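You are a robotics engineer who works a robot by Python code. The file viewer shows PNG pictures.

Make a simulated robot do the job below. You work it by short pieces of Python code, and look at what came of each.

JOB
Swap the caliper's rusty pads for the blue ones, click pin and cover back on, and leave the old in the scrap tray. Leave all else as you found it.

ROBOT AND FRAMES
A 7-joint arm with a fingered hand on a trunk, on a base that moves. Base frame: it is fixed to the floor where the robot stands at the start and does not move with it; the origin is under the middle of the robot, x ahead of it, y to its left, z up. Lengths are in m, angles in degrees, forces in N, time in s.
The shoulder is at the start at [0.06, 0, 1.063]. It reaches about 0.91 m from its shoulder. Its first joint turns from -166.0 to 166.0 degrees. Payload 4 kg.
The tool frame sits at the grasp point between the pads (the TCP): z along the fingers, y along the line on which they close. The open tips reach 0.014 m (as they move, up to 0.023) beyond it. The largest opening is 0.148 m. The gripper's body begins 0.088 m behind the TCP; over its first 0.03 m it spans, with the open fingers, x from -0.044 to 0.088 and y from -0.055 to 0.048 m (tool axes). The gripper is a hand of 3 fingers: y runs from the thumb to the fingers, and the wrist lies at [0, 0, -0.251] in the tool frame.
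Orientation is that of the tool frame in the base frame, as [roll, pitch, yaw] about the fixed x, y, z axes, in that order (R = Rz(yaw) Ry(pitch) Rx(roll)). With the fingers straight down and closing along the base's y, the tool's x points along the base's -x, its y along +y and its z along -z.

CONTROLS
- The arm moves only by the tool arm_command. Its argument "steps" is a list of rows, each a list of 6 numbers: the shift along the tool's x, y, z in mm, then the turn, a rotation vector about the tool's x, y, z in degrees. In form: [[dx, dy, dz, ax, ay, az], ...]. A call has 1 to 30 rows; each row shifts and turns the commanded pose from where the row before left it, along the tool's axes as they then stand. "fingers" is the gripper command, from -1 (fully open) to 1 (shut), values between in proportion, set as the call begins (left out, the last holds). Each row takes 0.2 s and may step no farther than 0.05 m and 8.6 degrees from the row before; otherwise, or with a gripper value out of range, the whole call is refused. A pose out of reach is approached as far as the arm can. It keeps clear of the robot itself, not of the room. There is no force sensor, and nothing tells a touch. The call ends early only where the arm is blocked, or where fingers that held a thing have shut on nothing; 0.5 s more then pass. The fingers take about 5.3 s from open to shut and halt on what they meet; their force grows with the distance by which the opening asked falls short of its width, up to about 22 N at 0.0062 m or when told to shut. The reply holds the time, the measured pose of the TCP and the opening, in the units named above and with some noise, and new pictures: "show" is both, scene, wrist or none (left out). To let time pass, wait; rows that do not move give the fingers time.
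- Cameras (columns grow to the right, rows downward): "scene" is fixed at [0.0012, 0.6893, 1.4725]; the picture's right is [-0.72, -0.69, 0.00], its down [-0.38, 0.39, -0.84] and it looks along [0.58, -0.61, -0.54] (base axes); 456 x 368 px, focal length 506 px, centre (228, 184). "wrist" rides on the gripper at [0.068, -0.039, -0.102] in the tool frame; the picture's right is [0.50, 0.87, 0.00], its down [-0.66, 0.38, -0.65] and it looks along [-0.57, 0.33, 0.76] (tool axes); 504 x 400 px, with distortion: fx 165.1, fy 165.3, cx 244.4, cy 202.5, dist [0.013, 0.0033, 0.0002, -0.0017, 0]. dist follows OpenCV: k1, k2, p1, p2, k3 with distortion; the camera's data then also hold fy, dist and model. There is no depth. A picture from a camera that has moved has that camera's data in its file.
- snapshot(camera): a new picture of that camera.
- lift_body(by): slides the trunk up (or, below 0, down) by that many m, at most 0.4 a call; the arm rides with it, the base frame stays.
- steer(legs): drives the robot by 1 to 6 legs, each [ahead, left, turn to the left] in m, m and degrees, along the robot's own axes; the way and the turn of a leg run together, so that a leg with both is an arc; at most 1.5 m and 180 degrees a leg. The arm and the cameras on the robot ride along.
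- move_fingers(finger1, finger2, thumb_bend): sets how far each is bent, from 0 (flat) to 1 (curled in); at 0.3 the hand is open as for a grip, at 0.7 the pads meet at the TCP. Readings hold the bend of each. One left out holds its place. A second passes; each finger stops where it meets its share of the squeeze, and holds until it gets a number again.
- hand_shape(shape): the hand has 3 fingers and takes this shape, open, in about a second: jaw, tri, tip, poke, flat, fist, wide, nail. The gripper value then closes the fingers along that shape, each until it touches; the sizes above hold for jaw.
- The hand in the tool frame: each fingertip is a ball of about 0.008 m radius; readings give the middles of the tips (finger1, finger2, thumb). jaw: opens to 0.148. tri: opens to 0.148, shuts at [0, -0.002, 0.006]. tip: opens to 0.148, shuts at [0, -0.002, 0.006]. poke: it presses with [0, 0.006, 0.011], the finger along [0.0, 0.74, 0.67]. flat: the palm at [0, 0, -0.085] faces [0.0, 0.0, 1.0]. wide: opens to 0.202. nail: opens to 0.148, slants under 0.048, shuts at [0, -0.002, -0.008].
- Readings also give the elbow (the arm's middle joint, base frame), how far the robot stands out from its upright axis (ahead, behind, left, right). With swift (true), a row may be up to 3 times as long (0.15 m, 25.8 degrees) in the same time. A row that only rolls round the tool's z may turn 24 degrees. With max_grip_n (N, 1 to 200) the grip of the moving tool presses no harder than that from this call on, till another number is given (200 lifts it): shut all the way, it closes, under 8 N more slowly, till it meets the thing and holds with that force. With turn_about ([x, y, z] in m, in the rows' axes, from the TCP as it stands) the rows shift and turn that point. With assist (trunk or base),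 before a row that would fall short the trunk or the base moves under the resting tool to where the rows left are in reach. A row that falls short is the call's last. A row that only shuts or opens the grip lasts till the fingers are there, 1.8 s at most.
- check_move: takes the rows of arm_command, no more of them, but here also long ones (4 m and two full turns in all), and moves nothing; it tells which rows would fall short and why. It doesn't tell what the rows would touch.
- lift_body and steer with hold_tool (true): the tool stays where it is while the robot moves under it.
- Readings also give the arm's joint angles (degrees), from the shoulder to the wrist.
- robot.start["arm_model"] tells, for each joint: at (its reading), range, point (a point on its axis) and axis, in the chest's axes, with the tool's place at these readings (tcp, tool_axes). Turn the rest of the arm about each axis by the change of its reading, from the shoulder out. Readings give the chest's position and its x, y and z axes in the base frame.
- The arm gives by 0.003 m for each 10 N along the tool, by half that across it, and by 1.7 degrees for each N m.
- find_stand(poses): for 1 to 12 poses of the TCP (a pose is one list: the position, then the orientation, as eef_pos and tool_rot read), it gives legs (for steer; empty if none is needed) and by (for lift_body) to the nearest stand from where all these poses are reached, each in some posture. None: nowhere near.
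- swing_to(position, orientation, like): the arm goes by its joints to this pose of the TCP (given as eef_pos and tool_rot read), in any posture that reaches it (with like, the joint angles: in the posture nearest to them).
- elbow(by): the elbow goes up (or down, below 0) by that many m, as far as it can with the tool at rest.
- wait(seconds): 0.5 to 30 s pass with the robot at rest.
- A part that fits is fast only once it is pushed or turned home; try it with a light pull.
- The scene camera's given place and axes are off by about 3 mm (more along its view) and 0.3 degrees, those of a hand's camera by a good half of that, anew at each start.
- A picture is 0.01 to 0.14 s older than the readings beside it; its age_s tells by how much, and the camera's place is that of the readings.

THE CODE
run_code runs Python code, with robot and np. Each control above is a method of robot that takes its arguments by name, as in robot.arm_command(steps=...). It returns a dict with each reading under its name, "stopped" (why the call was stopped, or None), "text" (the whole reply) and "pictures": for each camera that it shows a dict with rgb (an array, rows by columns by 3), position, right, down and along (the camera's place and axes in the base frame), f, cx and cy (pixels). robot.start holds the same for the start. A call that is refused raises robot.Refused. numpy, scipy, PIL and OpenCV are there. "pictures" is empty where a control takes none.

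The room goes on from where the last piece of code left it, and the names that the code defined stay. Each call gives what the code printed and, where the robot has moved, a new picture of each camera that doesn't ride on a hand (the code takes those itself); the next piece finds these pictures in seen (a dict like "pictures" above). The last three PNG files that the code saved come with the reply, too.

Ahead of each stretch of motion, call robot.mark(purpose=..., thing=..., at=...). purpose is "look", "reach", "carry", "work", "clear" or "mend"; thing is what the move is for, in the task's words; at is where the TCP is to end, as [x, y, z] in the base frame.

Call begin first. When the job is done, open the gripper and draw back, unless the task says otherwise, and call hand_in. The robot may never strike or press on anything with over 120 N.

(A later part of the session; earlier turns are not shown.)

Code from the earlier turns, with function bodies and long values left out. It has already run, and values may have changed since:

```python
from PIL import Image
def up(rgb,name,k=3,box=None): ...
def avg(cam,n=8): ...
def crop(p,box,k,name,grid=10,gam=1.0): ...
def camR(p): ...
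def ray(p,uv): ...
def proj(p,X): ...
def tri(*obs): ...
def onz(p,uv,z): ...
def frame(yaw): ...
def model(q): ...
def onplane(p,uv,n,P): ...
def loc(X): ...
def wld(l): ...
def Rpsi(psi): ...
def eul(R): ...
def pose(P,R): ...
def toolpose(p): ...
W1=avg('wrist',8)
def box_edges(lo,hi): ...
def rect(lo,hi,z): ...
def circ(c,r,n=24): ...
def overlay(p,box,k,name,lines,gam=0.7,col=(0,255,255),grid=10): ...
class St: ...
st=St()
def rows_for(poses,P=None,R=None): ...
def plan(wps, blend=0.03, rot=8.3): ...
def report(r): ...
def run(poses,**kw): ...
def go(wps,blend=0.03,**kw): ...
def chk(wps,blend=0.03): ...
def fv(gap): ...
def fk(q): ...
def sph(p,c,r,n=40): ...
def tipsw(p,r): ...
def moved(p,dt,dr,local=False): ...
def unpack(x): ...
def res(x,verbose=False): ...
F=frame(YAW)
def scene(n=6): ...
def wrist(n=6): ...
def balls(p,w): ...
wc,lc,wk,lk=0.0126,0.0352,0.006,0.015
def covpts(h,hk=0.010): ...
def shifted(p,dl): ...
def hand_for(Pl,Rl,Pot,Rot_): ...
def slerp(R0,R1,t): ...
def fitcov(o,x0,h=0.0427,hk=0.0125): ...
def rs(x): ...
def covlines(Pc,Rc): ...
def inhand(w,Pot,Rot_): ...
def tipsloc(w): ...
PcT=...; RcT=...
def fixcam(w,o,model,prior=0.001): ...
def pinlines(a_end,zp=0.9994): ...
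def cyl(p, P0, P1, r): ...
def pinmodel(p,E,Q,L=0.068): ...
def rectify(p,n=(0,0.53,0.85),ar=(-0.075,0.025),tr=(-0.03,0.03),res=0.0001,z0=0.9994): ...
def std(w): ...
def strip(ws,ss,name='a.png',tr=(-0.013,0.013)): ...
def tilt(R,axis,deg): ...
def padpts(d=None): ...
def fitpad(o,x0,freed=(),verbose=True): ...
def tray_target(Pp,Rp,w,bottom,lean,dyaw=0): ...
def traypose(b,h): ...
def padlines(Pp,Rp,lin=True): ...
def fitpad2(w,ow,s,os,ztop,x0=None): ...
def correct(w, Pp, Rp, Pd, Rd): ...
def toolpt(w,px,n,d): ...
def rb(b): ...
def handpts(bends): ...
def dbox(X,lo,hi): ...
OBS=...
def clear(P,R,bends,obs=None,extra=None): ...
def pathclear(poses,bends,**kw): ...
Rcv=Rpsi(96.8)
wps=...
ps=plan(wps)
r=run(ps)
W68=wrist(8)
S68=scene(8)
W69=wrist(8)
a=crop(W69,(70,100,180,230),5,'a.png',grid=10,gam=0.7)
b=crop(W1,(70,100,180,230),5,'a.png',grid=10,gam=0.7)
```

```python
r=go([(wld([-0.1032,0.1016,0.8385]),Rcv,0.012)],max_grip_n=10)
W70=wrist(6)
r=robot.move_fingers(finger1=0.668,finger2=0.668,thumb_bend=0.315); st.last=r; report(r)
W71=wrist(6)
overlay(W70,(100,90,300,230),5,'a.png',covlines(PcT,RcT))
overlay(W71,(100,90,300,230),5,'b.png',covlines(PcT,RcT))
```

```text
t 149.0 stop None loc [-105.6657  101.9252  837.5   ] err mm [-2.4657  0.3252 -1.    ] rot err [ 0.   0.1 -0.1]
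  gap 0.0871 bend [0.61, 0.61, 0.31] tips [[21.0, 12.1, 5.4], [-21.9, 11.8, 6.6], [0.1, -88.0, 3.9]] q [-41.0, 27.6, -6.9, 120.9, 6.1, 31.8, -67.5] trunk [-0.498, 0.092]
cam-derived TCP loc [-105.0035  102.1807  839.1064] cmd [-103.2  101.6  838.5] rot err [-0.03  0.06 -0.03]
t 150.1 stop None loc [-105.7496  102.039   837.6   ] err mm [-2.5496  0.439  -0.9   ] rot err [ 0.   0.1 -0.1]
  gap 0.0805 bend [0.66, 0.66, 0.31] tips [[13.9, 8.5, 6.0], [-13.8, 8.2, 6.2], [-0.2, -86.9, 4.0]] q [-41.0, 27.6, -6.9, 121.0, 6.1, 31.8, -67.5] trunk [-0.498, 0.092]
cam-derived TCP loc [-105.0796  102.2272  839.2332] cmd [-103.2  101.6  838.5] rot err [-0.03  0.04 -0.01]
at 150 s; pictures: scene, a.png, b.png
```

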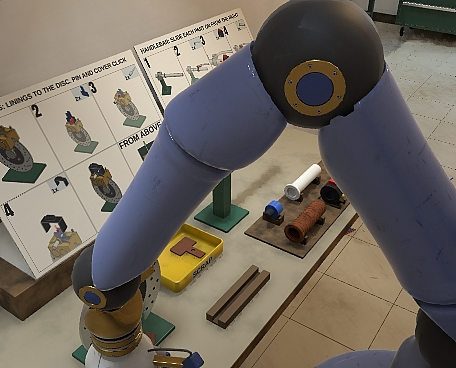

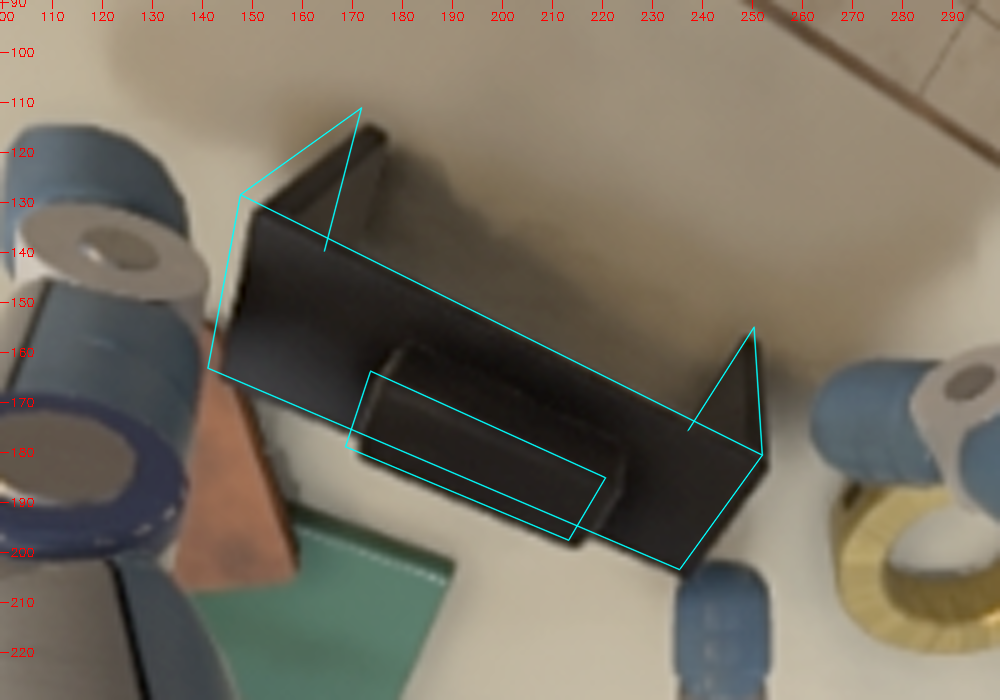

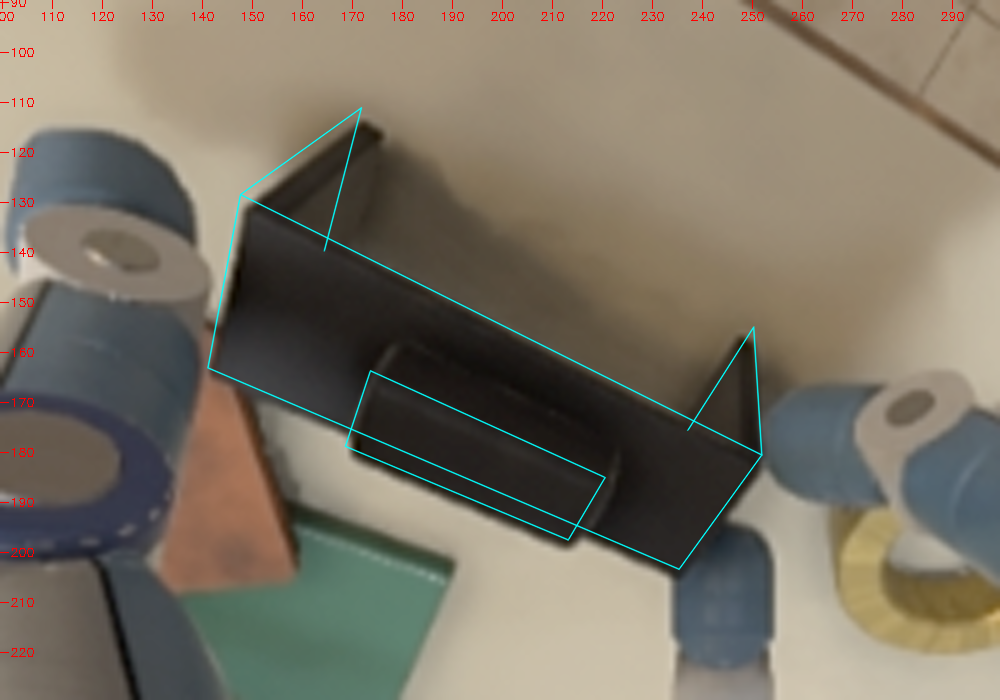

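```python
r=robot.move_fingers(thumb_bend=0.36); st.last=r; report(r)
W72=wrist(6)
overlay(W72,(100,90,300,230),5,'a.png',covlines(PcT,RcT))
crop(W72,(100,100,190,190),10,'b.png',gam=0.5)
```

```text
t 151.3 stop None loc [-105.5784  100.4961  838.9   ] err mm [-2.3784 -1.1039  0.4   ] rot err [ 0.   0.1 -0.1]
  gap 0.0716 bend [0.65, 0.65, 0.37] tips [[13.8, 9.0, 6.7], [-13.8, 9.6, 6.1], [0.7, -75.9, 4.8]] q [-41.0, 27.5, -6.9, 120.9, 6.1, 31.9, -67.5] trunk [-0.498, 0.092]
cam-derived TCP loc [-106.2579  100.5524  838.7025] cmd [-103.2  101.6  838.5] rot err [-0.08  0.12 -0.02]
at 151 s; pictures: scene, a.png, b.png
```

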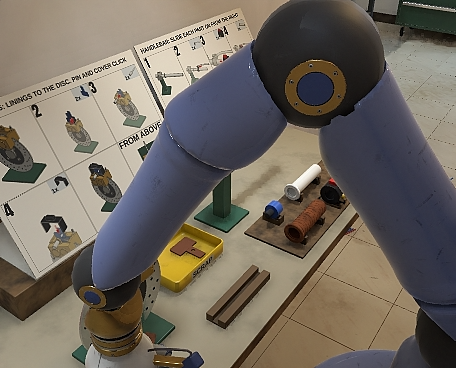

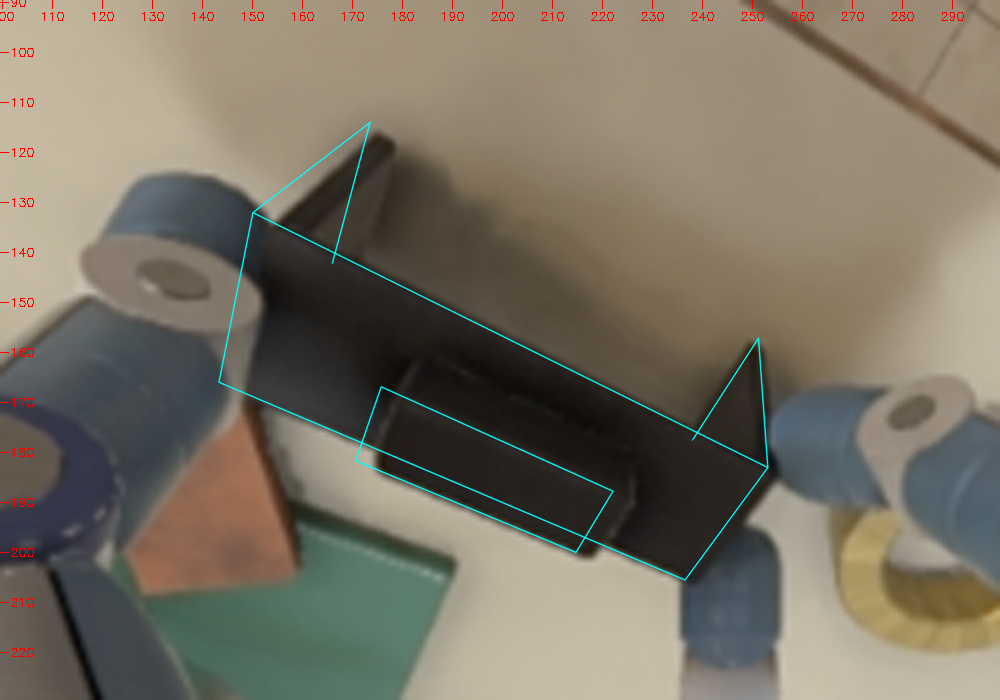

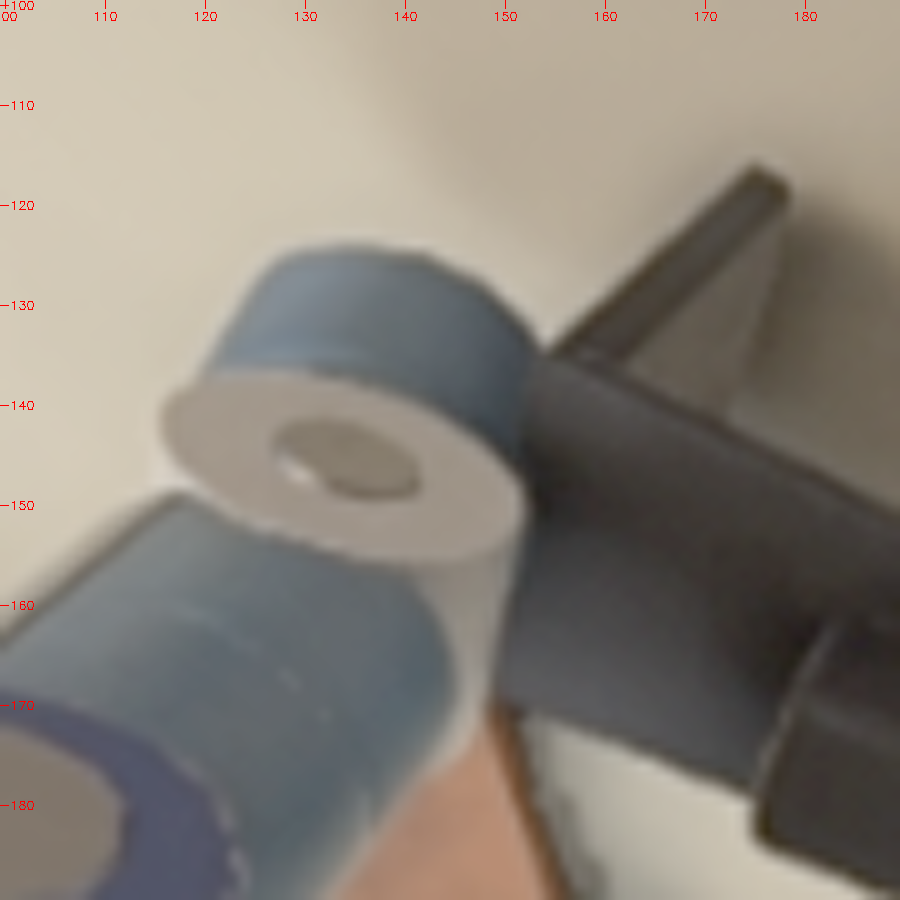

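```python
r=robot.move_fingers(thumb_bend=0.378); st.last=r; report(r)
W73=wrist(10)
crop(W73,(135,105,205,195),11,'a.png',gam=0.45,grid=5)
crop(W73,(200,145,275,220),13,'b.png',gam=0.45,grid=5)
```

```text
t 152.6 stop None loc [-105.6324  100.8077  839.    ] err mm [-2.4324 -0.7923  0.5   ] rot err [-0.   0.  -0.1]
  gap 0.0671 bend [0.66, 0.64, 0.38] tips [[13.1, 6.5, 6.0], [-16.0, 10.7, 7.0], [0.5, -74.5, 5.7]] q [-41.1, 27.5, -6.9, 121.0, 6.1, 31.9, -67.4] trunk [-0.498, 0.092]
cam-derived TCP loc [-106.3823  100.8947  838.7274] cmd [-103.2  101.6  838.5] rot err [-0.07  0.1  -0.02]
at 153 s; pictures: scene, a.png, b.png
```

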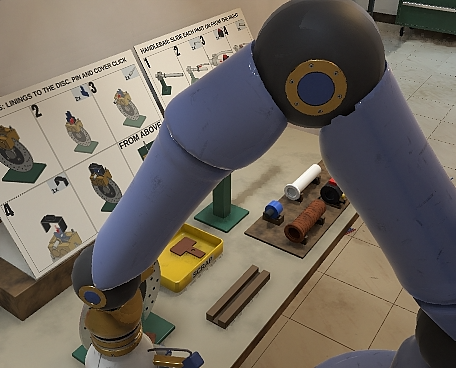

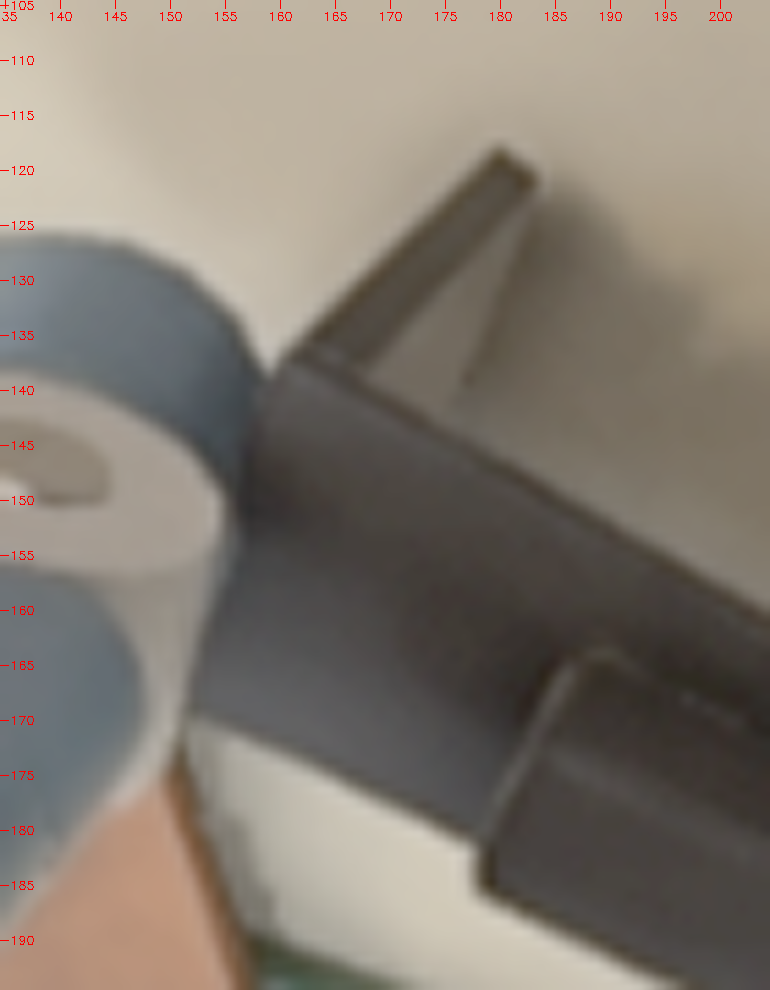

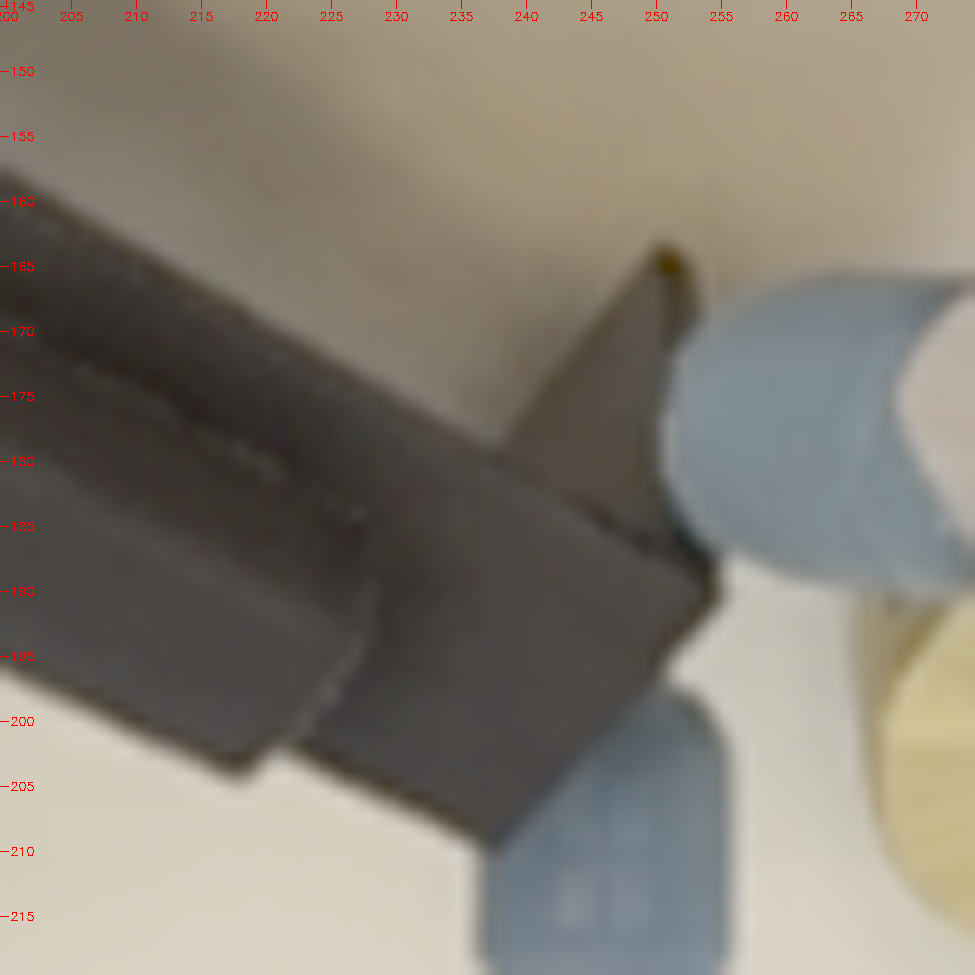

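```python
o=dict(FR=(160.3,136.8),lFR=(179.8,117.6),FL=(255.2,190.2),BL=(237.6,210.2),BR=(151.2,169.3),kBR=(177.3,185.3),kBL=(218.3,205),lFL=(252.7,164.3))
Pc,Rc=fitcov([(W73,o)],np.r_[PcT,0,0,0],0.042,0.012)
def totool(w,Pc,Rc): return w['R'].T@(wld(Pc)-w['P']), w['R'].T@F@Rc
Pot,Rot_=totool(W73,Pc,Rc)
print({k:((Pot+Rot_@np.array(v))*1000).round(1).tolist() for k,v in covpts(0.042,0.012).items() if k[0]!='k'})
overlay(W73,(100,90,300,230),5,'a.png',covlines(Pc,Rc)+balls(W73,W73),gam=0.5)
```

```text
[-103.9115   70.9263  840.8125] [-0.4425 -0.3554 -5.8118] [ 0.4  0.5  0.7  0.6  0.2 -0.1 -0.1 -0.1 -1.3 -0.8  0.1  0.5  0.1 -0.2  0.  -0.7]
{'FL': [-113.0, 107.0, 840.0], 'BL': [-88.0, 105.0, 841.0], 'FR': [-120.0, 37.0, 841.0], 'BR': [-95.0, 35.0, 841.0], 'lFL': [-113.0, 107.0, 798.0], 'lBL': [-88.0, 104.0, 799.0], 'lFR': [-120.0, 37.0, 799.0], 'lBR': [-95.0, 34.0, 799.0]}
{'FL': [6.7, 6.1, -1.7], 'BL': [-18.4, 4.4, -1.9], 'FR': [11.6, -64.1, -2.2], 'BR': [-13.5, -65.9, -2.4], 'lFL': [6.4, 5.8, 40.3], 'lBL': [-18.8, 4.1, 40.1], 'lFR': [11.3, -64.4, 39.8], 'lBR': [-13.9, -66.1, 39.6]}
at 153 s; pictures: a.png
```

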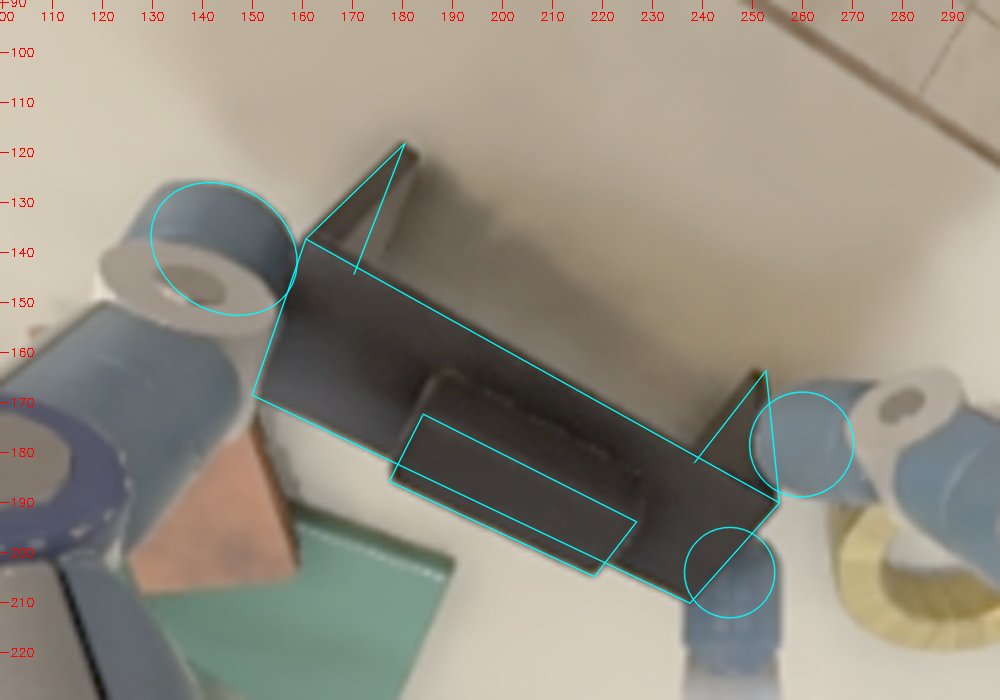

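```python
Rcv=Rpsi(93.0)
Xf=Pc+Rc@np.array([0,lc+0.003,0])
dl=Xf-loc(W73['P']); dl[2]=0; print(dl*1000)
T=wld(loc(st.P)+dl)
robot.mark(purpose='mend',thing='cover',at=list(T))
r=robot.move_fingers(finger1=0.635,finger2=0.635,thumb_bend=0.3); st.last=r; report(r)
r=go([(wld(loc(st.P)+dl*np.array([0.2,0.7,0])),Rpsi(95),0.005,0.003),(T,Rcv,0.005)])
r=robot.move_fingers(finger1=0.695,finger2=0.695); st.last=r; report(r)
W74=wrist(10)
overlay(W74,(100,90,300,230),5,'a.png',covlines(Pc,Rc)+balls(W74,W74),gam=0.5)
crop(W74,(125,100,195,190),11,'b.png',gam=0.45,grid=5)
crop(W74,(195,140,270,215),13,'c.png',gam=0.45,grid=5)
```

```text
[6.3397 8.0341 0.    ]
t 153.6 stop None loc [-105.5186  100.8916  839.2   ] err mm [-2.3186 -0.7084  0.7   ] rot err [-0.2  -0.09 -0.  ]
  gap 0.0695 bend [0.63, 0.61, 0.34] tips [[18.8, 10.0, 6.3], [-22.6, 11.1, 5.9], [0.2, -72.9, 9.1]] q [-41.3, 27.5, -7.1, 120.8, 5.9, 32.1, -67.2] trunk [-0.498, 0.092]
t 154.6 stop None loc [-99.3853 110.6845 838.4   ] err mm [-2.525   1.0505 -0.1   ] rot err [-0.29  0.13  0.4 ]
  gap 0.0702 bend [0.63, 0.61, 0.34] tips [[18.8, 10.0, 6.3], [-20.9, 10.8, 5.8], [0.1, -74.0, 9.0]] q [-42.5, 28.8, -7.8, 118.8, 6.6, 33.1, -63.6] trunk [-0.498, 0.092]
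t 155.9 stop None loc [-99.2864 110.6696 836.3   ] err mm [-2.4261  1.0355 -2.2   ] rot err [-0.09  0.11 -0.1 ]
  gap 0.0788 bend [0.69, 0.63, 0.3] tips [[7.9, 5.0, 6.8], [-17.0, 11.8, 6.7], [0.0, -88.4, 4.3]] q [-42.4, 28.8, -7.8, 118.9, 6.9, 32.8, -63.4] trunk [-0.498, 0.092]
cam-derived TCP loc [-99.7413 109.7488 836.9395] cmd [-96.8603 109.6341 838.5   ] rot err [-0.1   0.08 -0.06]
at 156 s; pictures: scene, a.png, b.png, c.png
```

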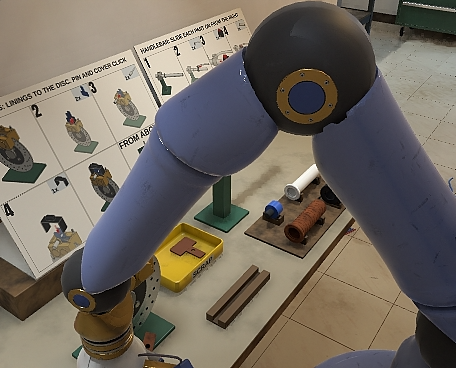

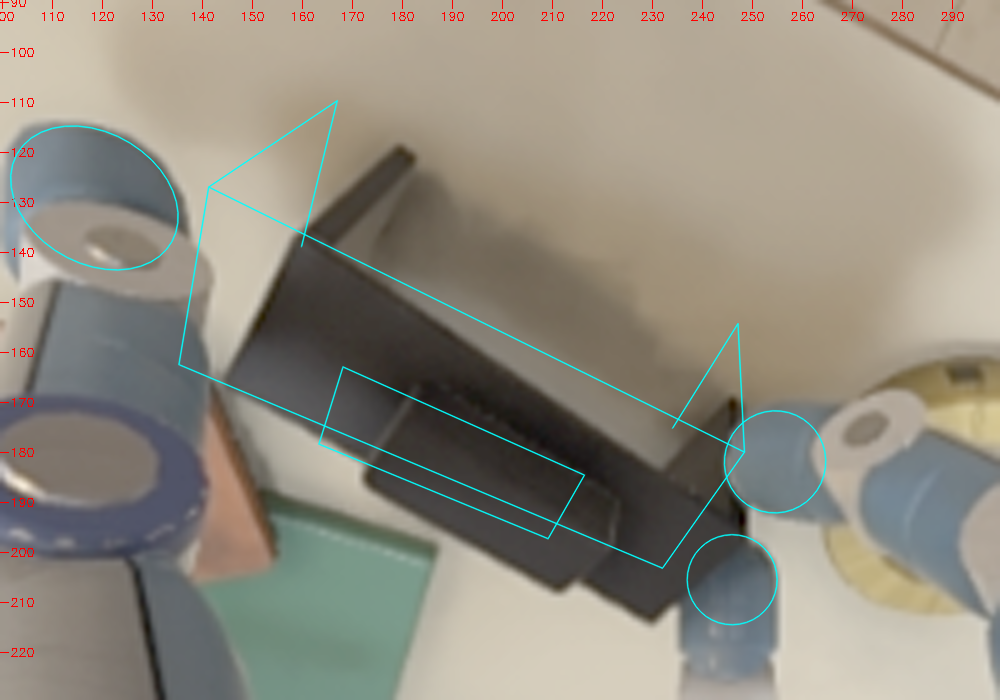

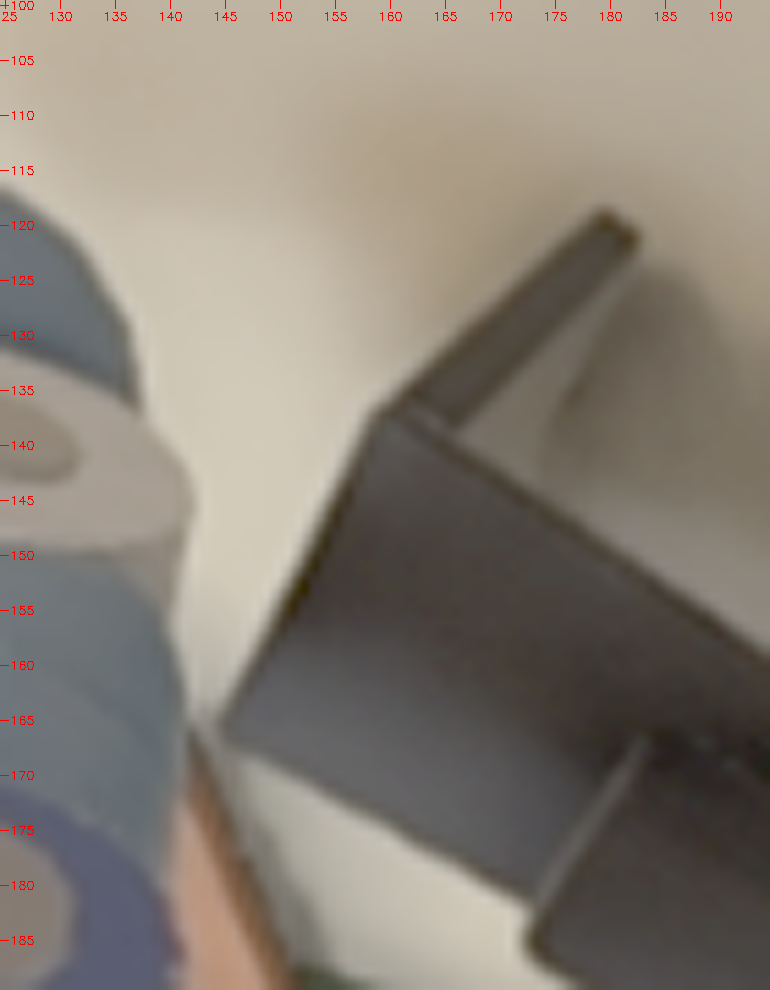

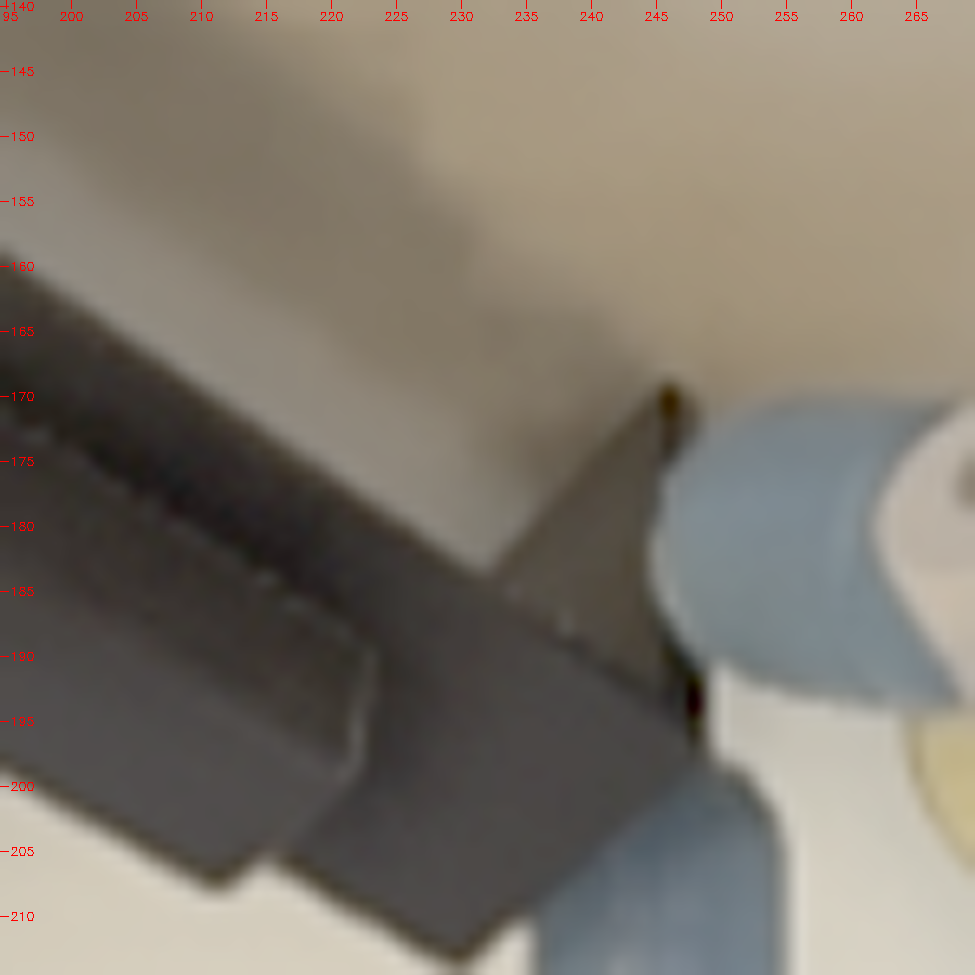

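```python
o=dict(FR=(158.5,136.5),lFR=(179.3,118.3),FL=(249,198),BL=(229.7,214.2),BR=(144,166),kBR=(171.5,185.7),kBL=(211.5,208.3),lFL=(248.2,170.5))
Pc,Rc=fitcov([(W74,o)],np.r_[Pc,0,0,-0.2],0.042,0.012)
Pot,Rot_=totool(W74,Pc,Rc)
print({k:((Pot+Rot_@np.array(v))*1000).round(1).tolist() for k,v in covpts(0.042,0.012).items() if k[0]!='k'})
W75=wrist(10)
overlay(W75,(100,90,300,230),5,'a.png',covlines(Pc,Rc)+balls(W75,W75),gam=0.5)
```

```text
[-96.7218  76.8922 840.7485] [  0.3779  -1.0474 -15.5598] [ 0.3 -0.2  0.6 -0.   0.1 -1.2 -0.3  0.8 -0.1  0.1 -0.2  0.6 -0.3  0.3 -0.2 -0.5]
{'FL': [-99.0, 114.0, 841.0], 'BL': [-75.0, 107.0, 841.0], 'FR': [-118.0, 46.0, 840.0], 'BR': [-94.0, 40.0, 841.0], 'lFL': [-99.0, 114.0, 799.0], 'lBL': [-74.0, 108.0, 799.0], 'lFR': [-118.0, 47.0, 798.0], 'lBR': [-93.0, 40.0, 799.0]}
{'FL': [0.1, 4.4, -3.9], 'BL': [-24.7, 0.1, -4.4], 'FR': [12.2, -64.9, -3.1], 'BR': [-12.6, -69.2, -3.6], 'lFL': [-0.7, 4.8, 38.1], 'lBL': [-25.5, 0.4, 37.6], 'lFR': [11.4, -64.6, 38.9], 'lBR': [-13.4, -68.9, 38.4]}
cam-derived TCP loc [-99.7413 109.7488 836.9395] cmd [-96.8603 109.6341 838.5   ] rot err [-0.1   0.08 -0.06]
at 156 s; pictures: a.png
```

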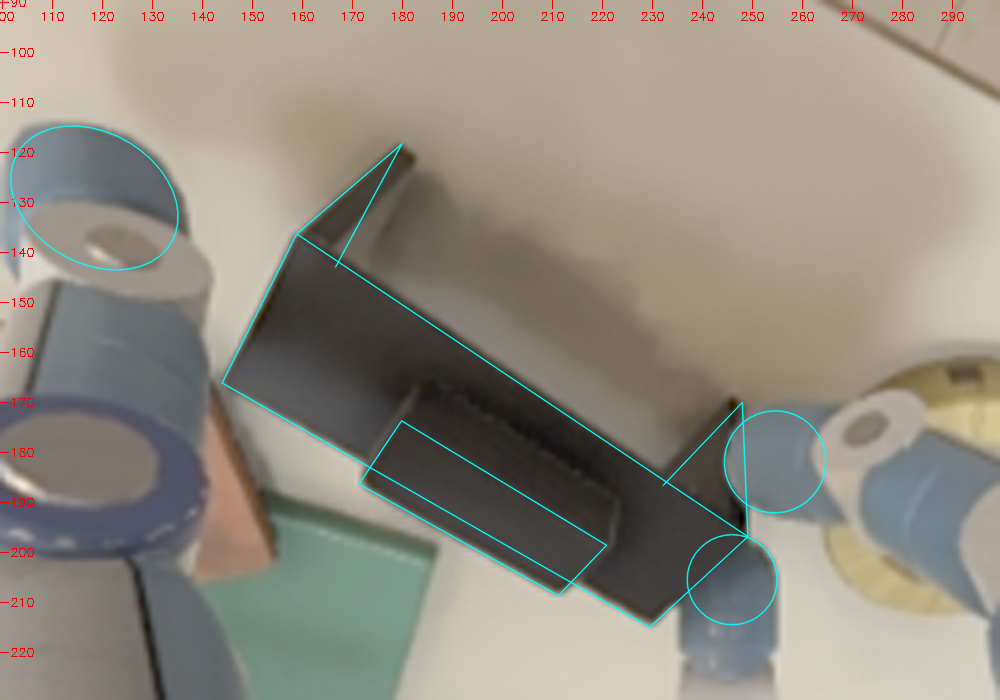

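```python
Rcv=Rpsi(83.2)
Xf=Pc+Rc@np.array([0,lc+0.003,0])
dl=Xf-loc(W75['P']); dl[2]=0.001; print(dl*1000)
T=wld(loc(st.P)+dl)
robot.mark(purpose='mend',thing='cover',at=list(T))
ax=Rc[:,1]; 
m=loc(st.P)+ax*(dl@ax)*1.15
r=go([(wld(m),Rpsi(92),0.007,0.003),(T,Rcv,0.005)])
W76=wrist(10)
overlay(W76,(100,90,300,230),5,'a.png',covlines(Pc,Rc)+balls(W76,W76),gam=0.5)
```

```text
[13.2635  3.9426  1.    ]
t 157.3 stop None loc [-84.7617 112.4173 837.8   ] err mm [-1.1649 -1.1594 -1.7   ] rot err [-0.11  0.34  0.2 ]
  gap 0.0778 bend [0.69, 0.63, 0.31] tips [[7.9, 5.0, 6.8], [-17.0, 11.8, 6.7], [0.0, -88.4, 4.3]] q [-43.5, 30.5, -9.9, 115.7, 8.8, 34.8, -56.0] trunk [-0.498, 0.092]
cam-derived TCP loc [-85.5191 113.0716 839.8707] cmd [-83.5968 113.5767 839.5   ] rot err [-0.13  0.29  0.03]
at 157 s; pictures: scene, a.png
```

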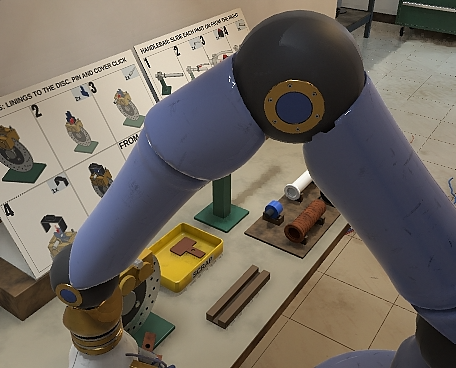

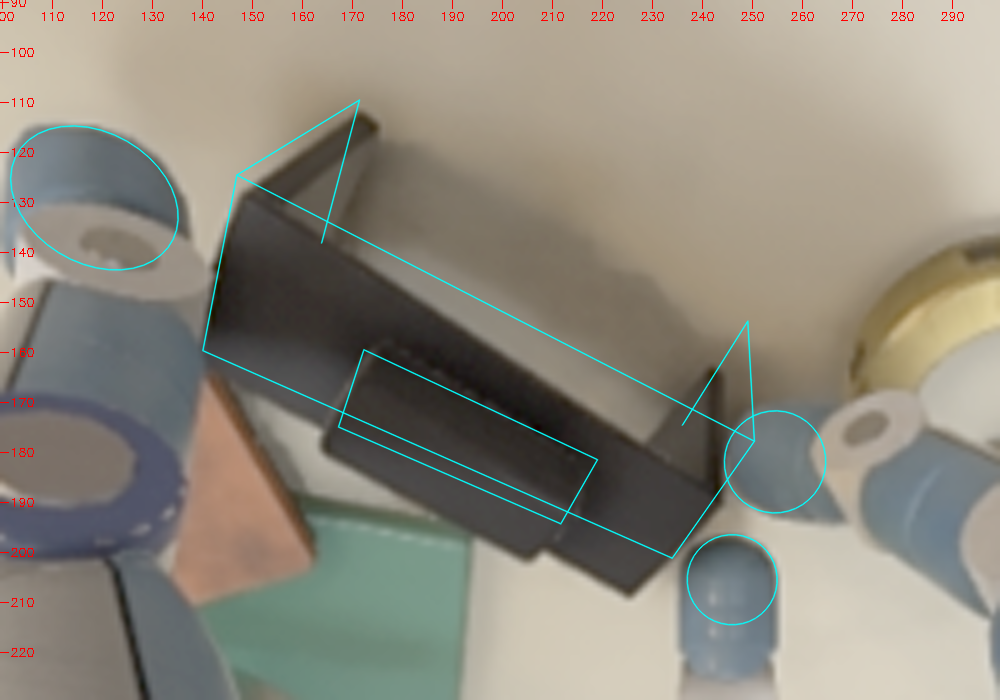

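```python
o=dict(FR=(147.8,128.8),lFR=(171.7,111.8),FL=(244.2,190),BL=(226,209.5),kBR=(163.8,179.8),kBL=(205.7,202.2),lFL=(244,163.8))
Pc,Rc=fitcov([(W76,o)],np.r_[Pc,0,0,-0.4],0.042,0.012)
Pot,Rot_=totool(W76,Pc,Rc)
print({k:((Pot+Rot_@np.array(v))*1000).round(1).tolist() for k,v in covpts(0.042,0.012).items() if k[0]!='k'})
overlay(W76,(120,100,280,225),6,'a.png',covlines(Pc,Rc)+balls(W76,W76),gam=0.5)
crop(W76,(0,0,504,400),2,'b.png',grid=50,gam=0.7)
```

```text
[-91.5669  75.1794 842.7148] [ -0.2766  -0.8014 -23.3735] [ 0.3 -0.2  0.1  0.1  0.3 -0.3 -0.3 -0.2 -0.4  0.3 -0.   0.3  0.  -0.2]
{'FL': [-89.0, 112.0, 842.0], 'BL': [-66.0, 102.0, 843.0], 'FR': [-117.0, 48.0, 843.0], 'BR': [-94.0, 38.0, 843.0], 'lFL': [-89.0, 112.0, 800.0], 'lBL': [-66.0, 102.0, 801.0], 'lFR': [-117.0, 48.0, 801.0], 'lBR': [-93.0, 38.0, 801.0]}
{'FL': [3.4, -1.5, -2.6], 'BL': [-21.6, -5.0, -3.0], 'FR': [13.2, -71.3, -2.4], 'BR': [-11.8, -74.8, -2.9], 'lFL': [2.6, -1.6, 39.4], 'lBL': [-22.4, -5.1, 39.0], 'lFR': [12.4, -71.3, 39.6], 'lBR': [-12.5, -74.8, 39.1]}
at 157 s; pictures: a.png, b.png
```

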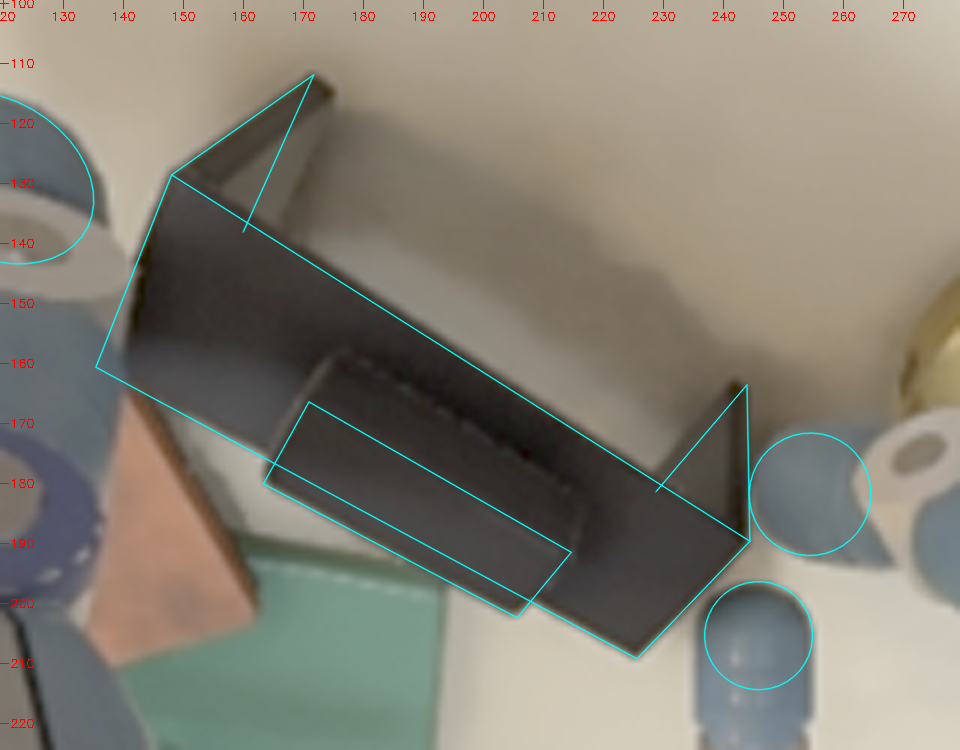

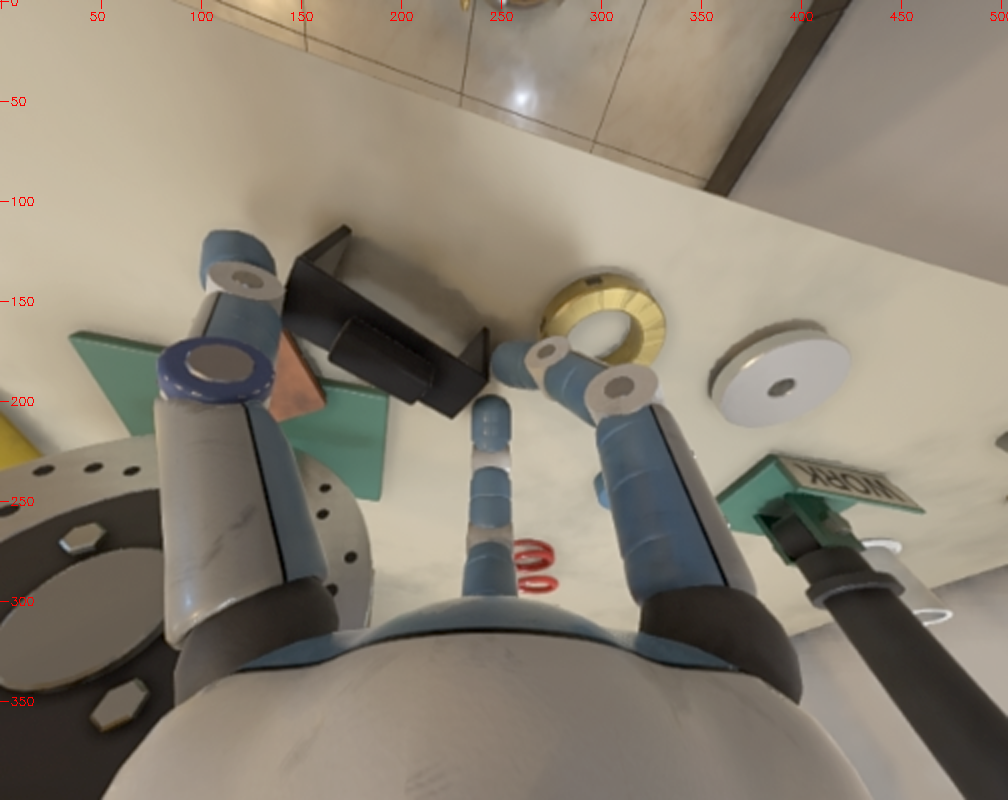

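```python
Rcv=Rpsi(75.3)
Xf=Pc+Rc@np.array([0,lc+0.003,0])
dl=Xf-loc(W76['P']); dl[2]=0.0; print(dl*1000)
T=wld(loc(st.P)+dl)
print({k:round(v*1000) for k,v in clear(T,Rcv,(0.63,0.63,0.3)).items()})
robot.mark(purpose='mend',thing='cover',at=list(T))
r=robot.move_fingers(finger1=0.63,finger2=0.63); st.last=r; report(r)
if r['bend'][0]<0.65 and r['bend'][1]<0.65:
    r=go([(T,Rcv,0.005)])
W77=wrist(10)
overlay(W77,(120,100,280,225),6,'a.png',covlines(Pc,Rc)+balls(W77,W77),gam=0.5)
```

```text
[ 9.1077 -2.8273  0.    ]
{'body': 24, 'pin': 53, 'tabs': 65, 'nip': 112, 'green': 46, 'table': 25, 'ring': 11, 'spring': 128, 'rack': 143, 't1': 188, 't2': 266, 't3': 188, 't4': 325, 'board': 174, 'disc': 24}
t 158.5 stop None loc [-84.9445 112.5461 837.8   ] err mm [-1.3477 -1.0306 -1.7   ] rot err [-0.14  0.25  0.2 ]
  gap 0.0839 bend [0.64, 0.63, 0.31] tips [[16.7, 9.2, 5.8], [-18.6, 10.9, 6.2], [0.0, -88.4, 4.3]] q [-43.5, 30.4, -9.9, 115.8, 8.7, 34.7, -56.0] trunk [-0.498, 0.092]
t 159.4 stop None loc [-76.8068 111.5176 839.    ] err mm [-2.3177  0.7682 -0.5   ] rot err [ 0.18 -0.08  0.1 ]
  gap 0.0843 bend [0.63, 0.63, 0.31] tips [[17.7, 10.0, 6.1], [-18.6, 10.9, 6.2], [0.0, -88.4, 4.3]] q [-44.1, 31.1, -11.5, 114.7, 10.5, 35.0, -50.3] trunk [-0.498, 0.092]
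cam-derived TCP loc [-77.7807 111.3777 838.9693] cmd [-74.4891 110.7494 839.5   ] rot err [ 0.23 -0.02  0.06]
at 159 s; pictures: scene, a.png
```

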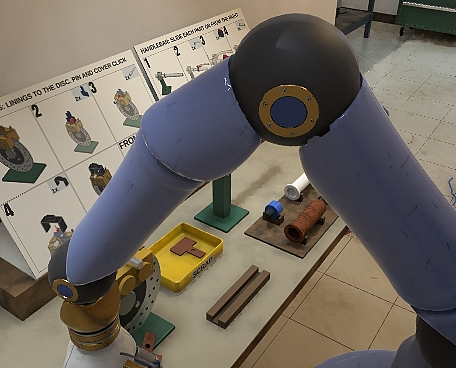

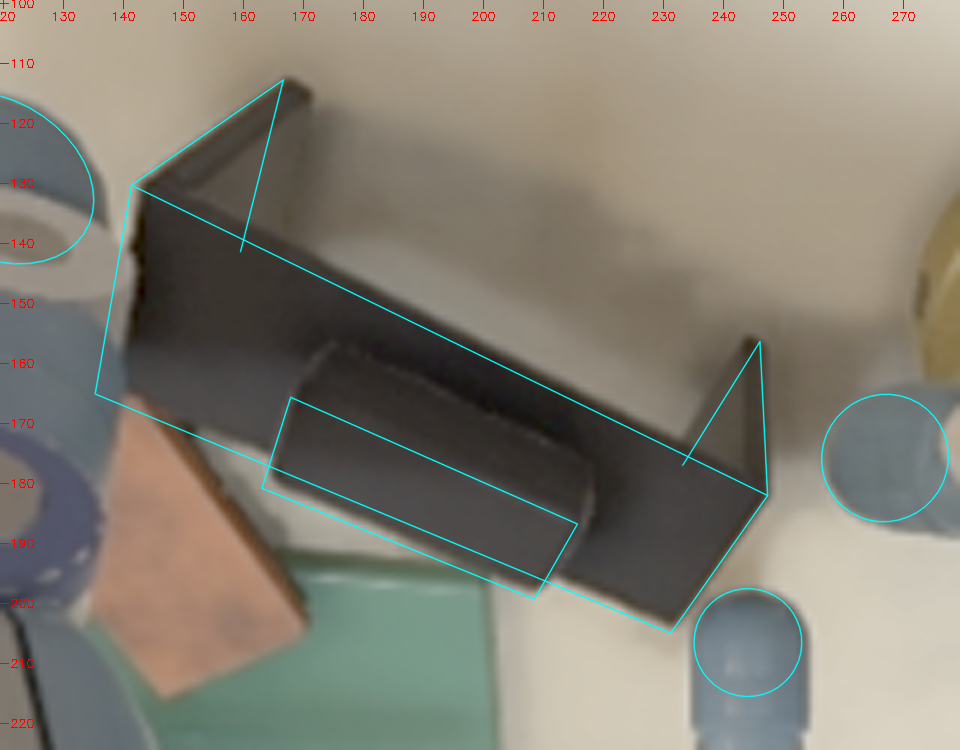

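```python
o=dict(FR=(142.5,129.3),lFR=(167.5,112.2),FL=(247.6,181.6),BL=(231.5,204.3),kBR=(164.2,179.8),kBL=(209,198.7),lFL=(246.4,156.2))
Pc,Rc=fitcov([(W77,o)],np.r_[Pc,0,0,-0.4],0.042,0.012)
Pot,Rot_=totool(W77,Pc,Rc)
cp={k:((Pot+Rot_@np.array(v))*1000).round(1) for k,v in covpts(0.042,0.012).items() if k[0]!='k'}; print(cp)
if abs(cp['FL'][0]+cp['BL'][0])/2<1.5:
    robot.mark(purpose='reach',thing='cover',at=list(st.P))
    r=robot.move_fingers(finger1=0.695,finger2=0.695); st.last=r; report(r)
    if min(r['bend'][:2])>=0.68:
        r=robot.move_fingers(thumb_bend=0.35); st.last=r; report(r)
W78=wrist(10)
overlay(W78,(110,100,280,225),6,'a.png',covlines(Pc,Rc)+balls(W78,W78),gam=0.5)
```

```text
[-91.748   75.4369 841.9494] [ -0.3248  -0.8458 -23.7503] [ 0.2  0.1  0.  -0.   0.1 -0.  -0.   0.1 -0.2  0.1  0.  -0.1 -0.1 -0.1]
{'FL': [-89.0, 113.0, 842.0], 'BL': [-66.0, 103.0, 842.0], 'FR': [-117.0, 48.0, 842.0], 'BR': [-94.0, 38.0, 842.0], 'lFL': [-89.0, 112.0, 800.0], 'lBL': [-65.0, 102.0, 800.0], 'lFR': [-117.0, 48.0, 800.0], 'lBR': [-94.0, 38.0, 800.0]}
{'FL': array([10.9, -3.2, -2.7]), 'BL': array([-14.3,  -3.4,  -3.1]), 'FR': array([ 11.6, -73.6,  -3.1]), 'BR': array([-13.6, -73.8,  -3.6]), 'lFL': array([10.2, -3.5, 39.3]), 'lBL': array([-15. ,  -3.7,  38.9]), 'lFR': array([ 10.9, -73.9,  38.8]), 'lBR': array([-14.3, -74.1,  38.4])}
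cam-derived TCP loc [-77.7807 111.3777 838.9693] cmd [-74.4891 110.7494 839.5   ] rot err [ 0.23 -0.02  0.06]
at 159 s; pictures: a.png
```

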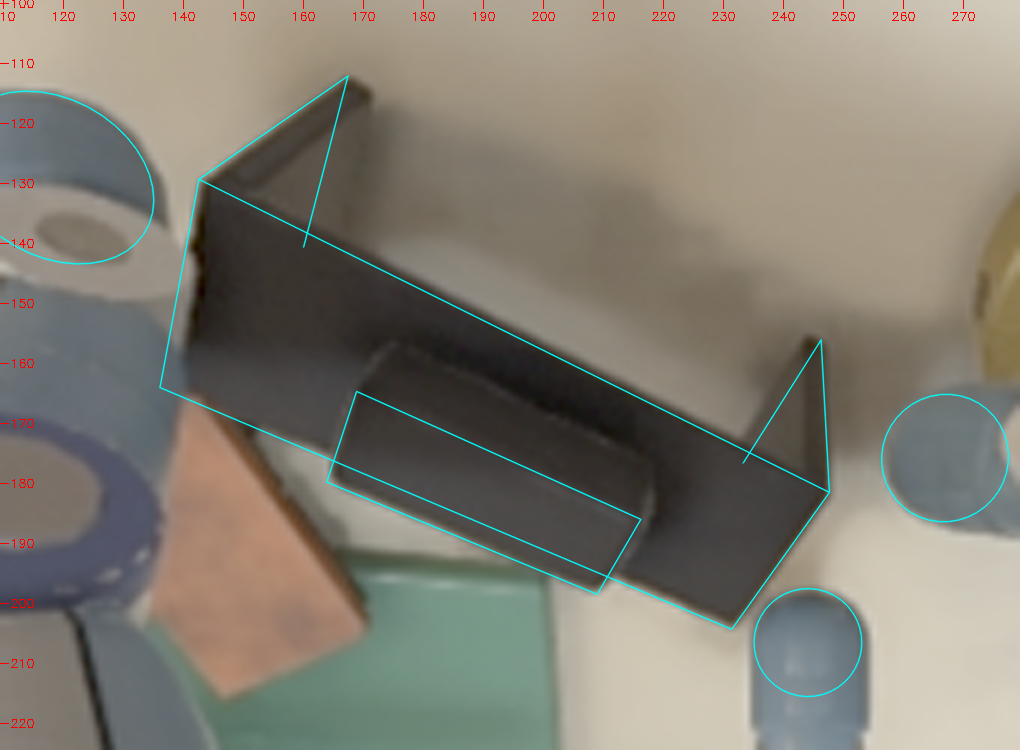

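```python
T=st.P+st.R@np.array([-0.0019,0.0003,0])
robot.mark(purpose='reach',thing='cover',at=list(T))
r=go([(T,Rcv,0.003)])
r=robot.move_fingers(finger1=0.695,finger2=0.695); st.last=r; report(r)
W78=wrist(4)
if min(r['bend'][:2])>=0.68:
    r=robot.move_fingers(thumb_bend=0.348); st.last=r; report(r)
W79=wrist(10)
overlay(W78,(110,100,280,225),6,'a.png',covlines(Pc,Rc)+balls(W78,W78),gam=0.5)
overlay(W79,(110,100,280,225),6,'b.png',covlines(Pc,Rc)+balls(W79,W79),gam=0.5)
```

```text
t 159.8 stop None loc [-75.1799 111.575  838.7   ] err mm [-2.5545  1.3016 -0.8   ] rot err [ 0.18 -0.08  0.2 ]
  gap 0.0843 bend [0.63, 0.63, 0.31] tips [[17.7, 10.0, 6.1], [-18.6, 10.9, 6.2], [0.0, -88.4, 4.3]] q [-43.8, 31.3, -11.5, 114.4, 10.5, 35.1, -50.6] trunk [-0.498, 0.092]
t 161.1 stop None loc [-75.3927 111.506  838.7   ] err mm [-2.7672  1.2326 -0.8   ] rot err [ 0.14 -0.17  0.2 ]
  gap 0.0785 bend [0.69, 0.68, 0.31] tips [[10.1, 5.1, 5.7], [-8.9, 4.2, 6.4], [0.0, -88.4, 4.3]] q [-43.8, 31.3, -11.5, 114.4, 10.5, 35.1, -50.5] trunk [-0.498, 0.092]
cam-derived TCP loc [-76.1347 110.1827 838.4615] cmd [-72.6254 110.2734 839.5   ] rot err [ 0.18 -0.1   0.17]
t 162.4 stop None loc [-75.3777 111.6049 838.9   ] err mm [-2.7523  1.3315 -0.6   ] rot err [ 0.14 -0.17  0.2 ]
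  gap 0.0726 bend [0.69, 0.69, 0.36] tips [[9.0, 5.3, 5.2], [-9.8, 6.9, 6.1], [0.2, -80.6, 3.4]] q [-43.8, 31.2, -11.5, 114.4, 10.5, 35.1, -50.5] trunk [-0.498, 0.092]
cam-derived TCP loc [-76.1278 110.2089 838.6693] cmd [-72.6254 110.2734 839.5   ] rot err [ 0.19 -0.1   0.17]
at 162 s; pictures: scene, a.png, b.png
```

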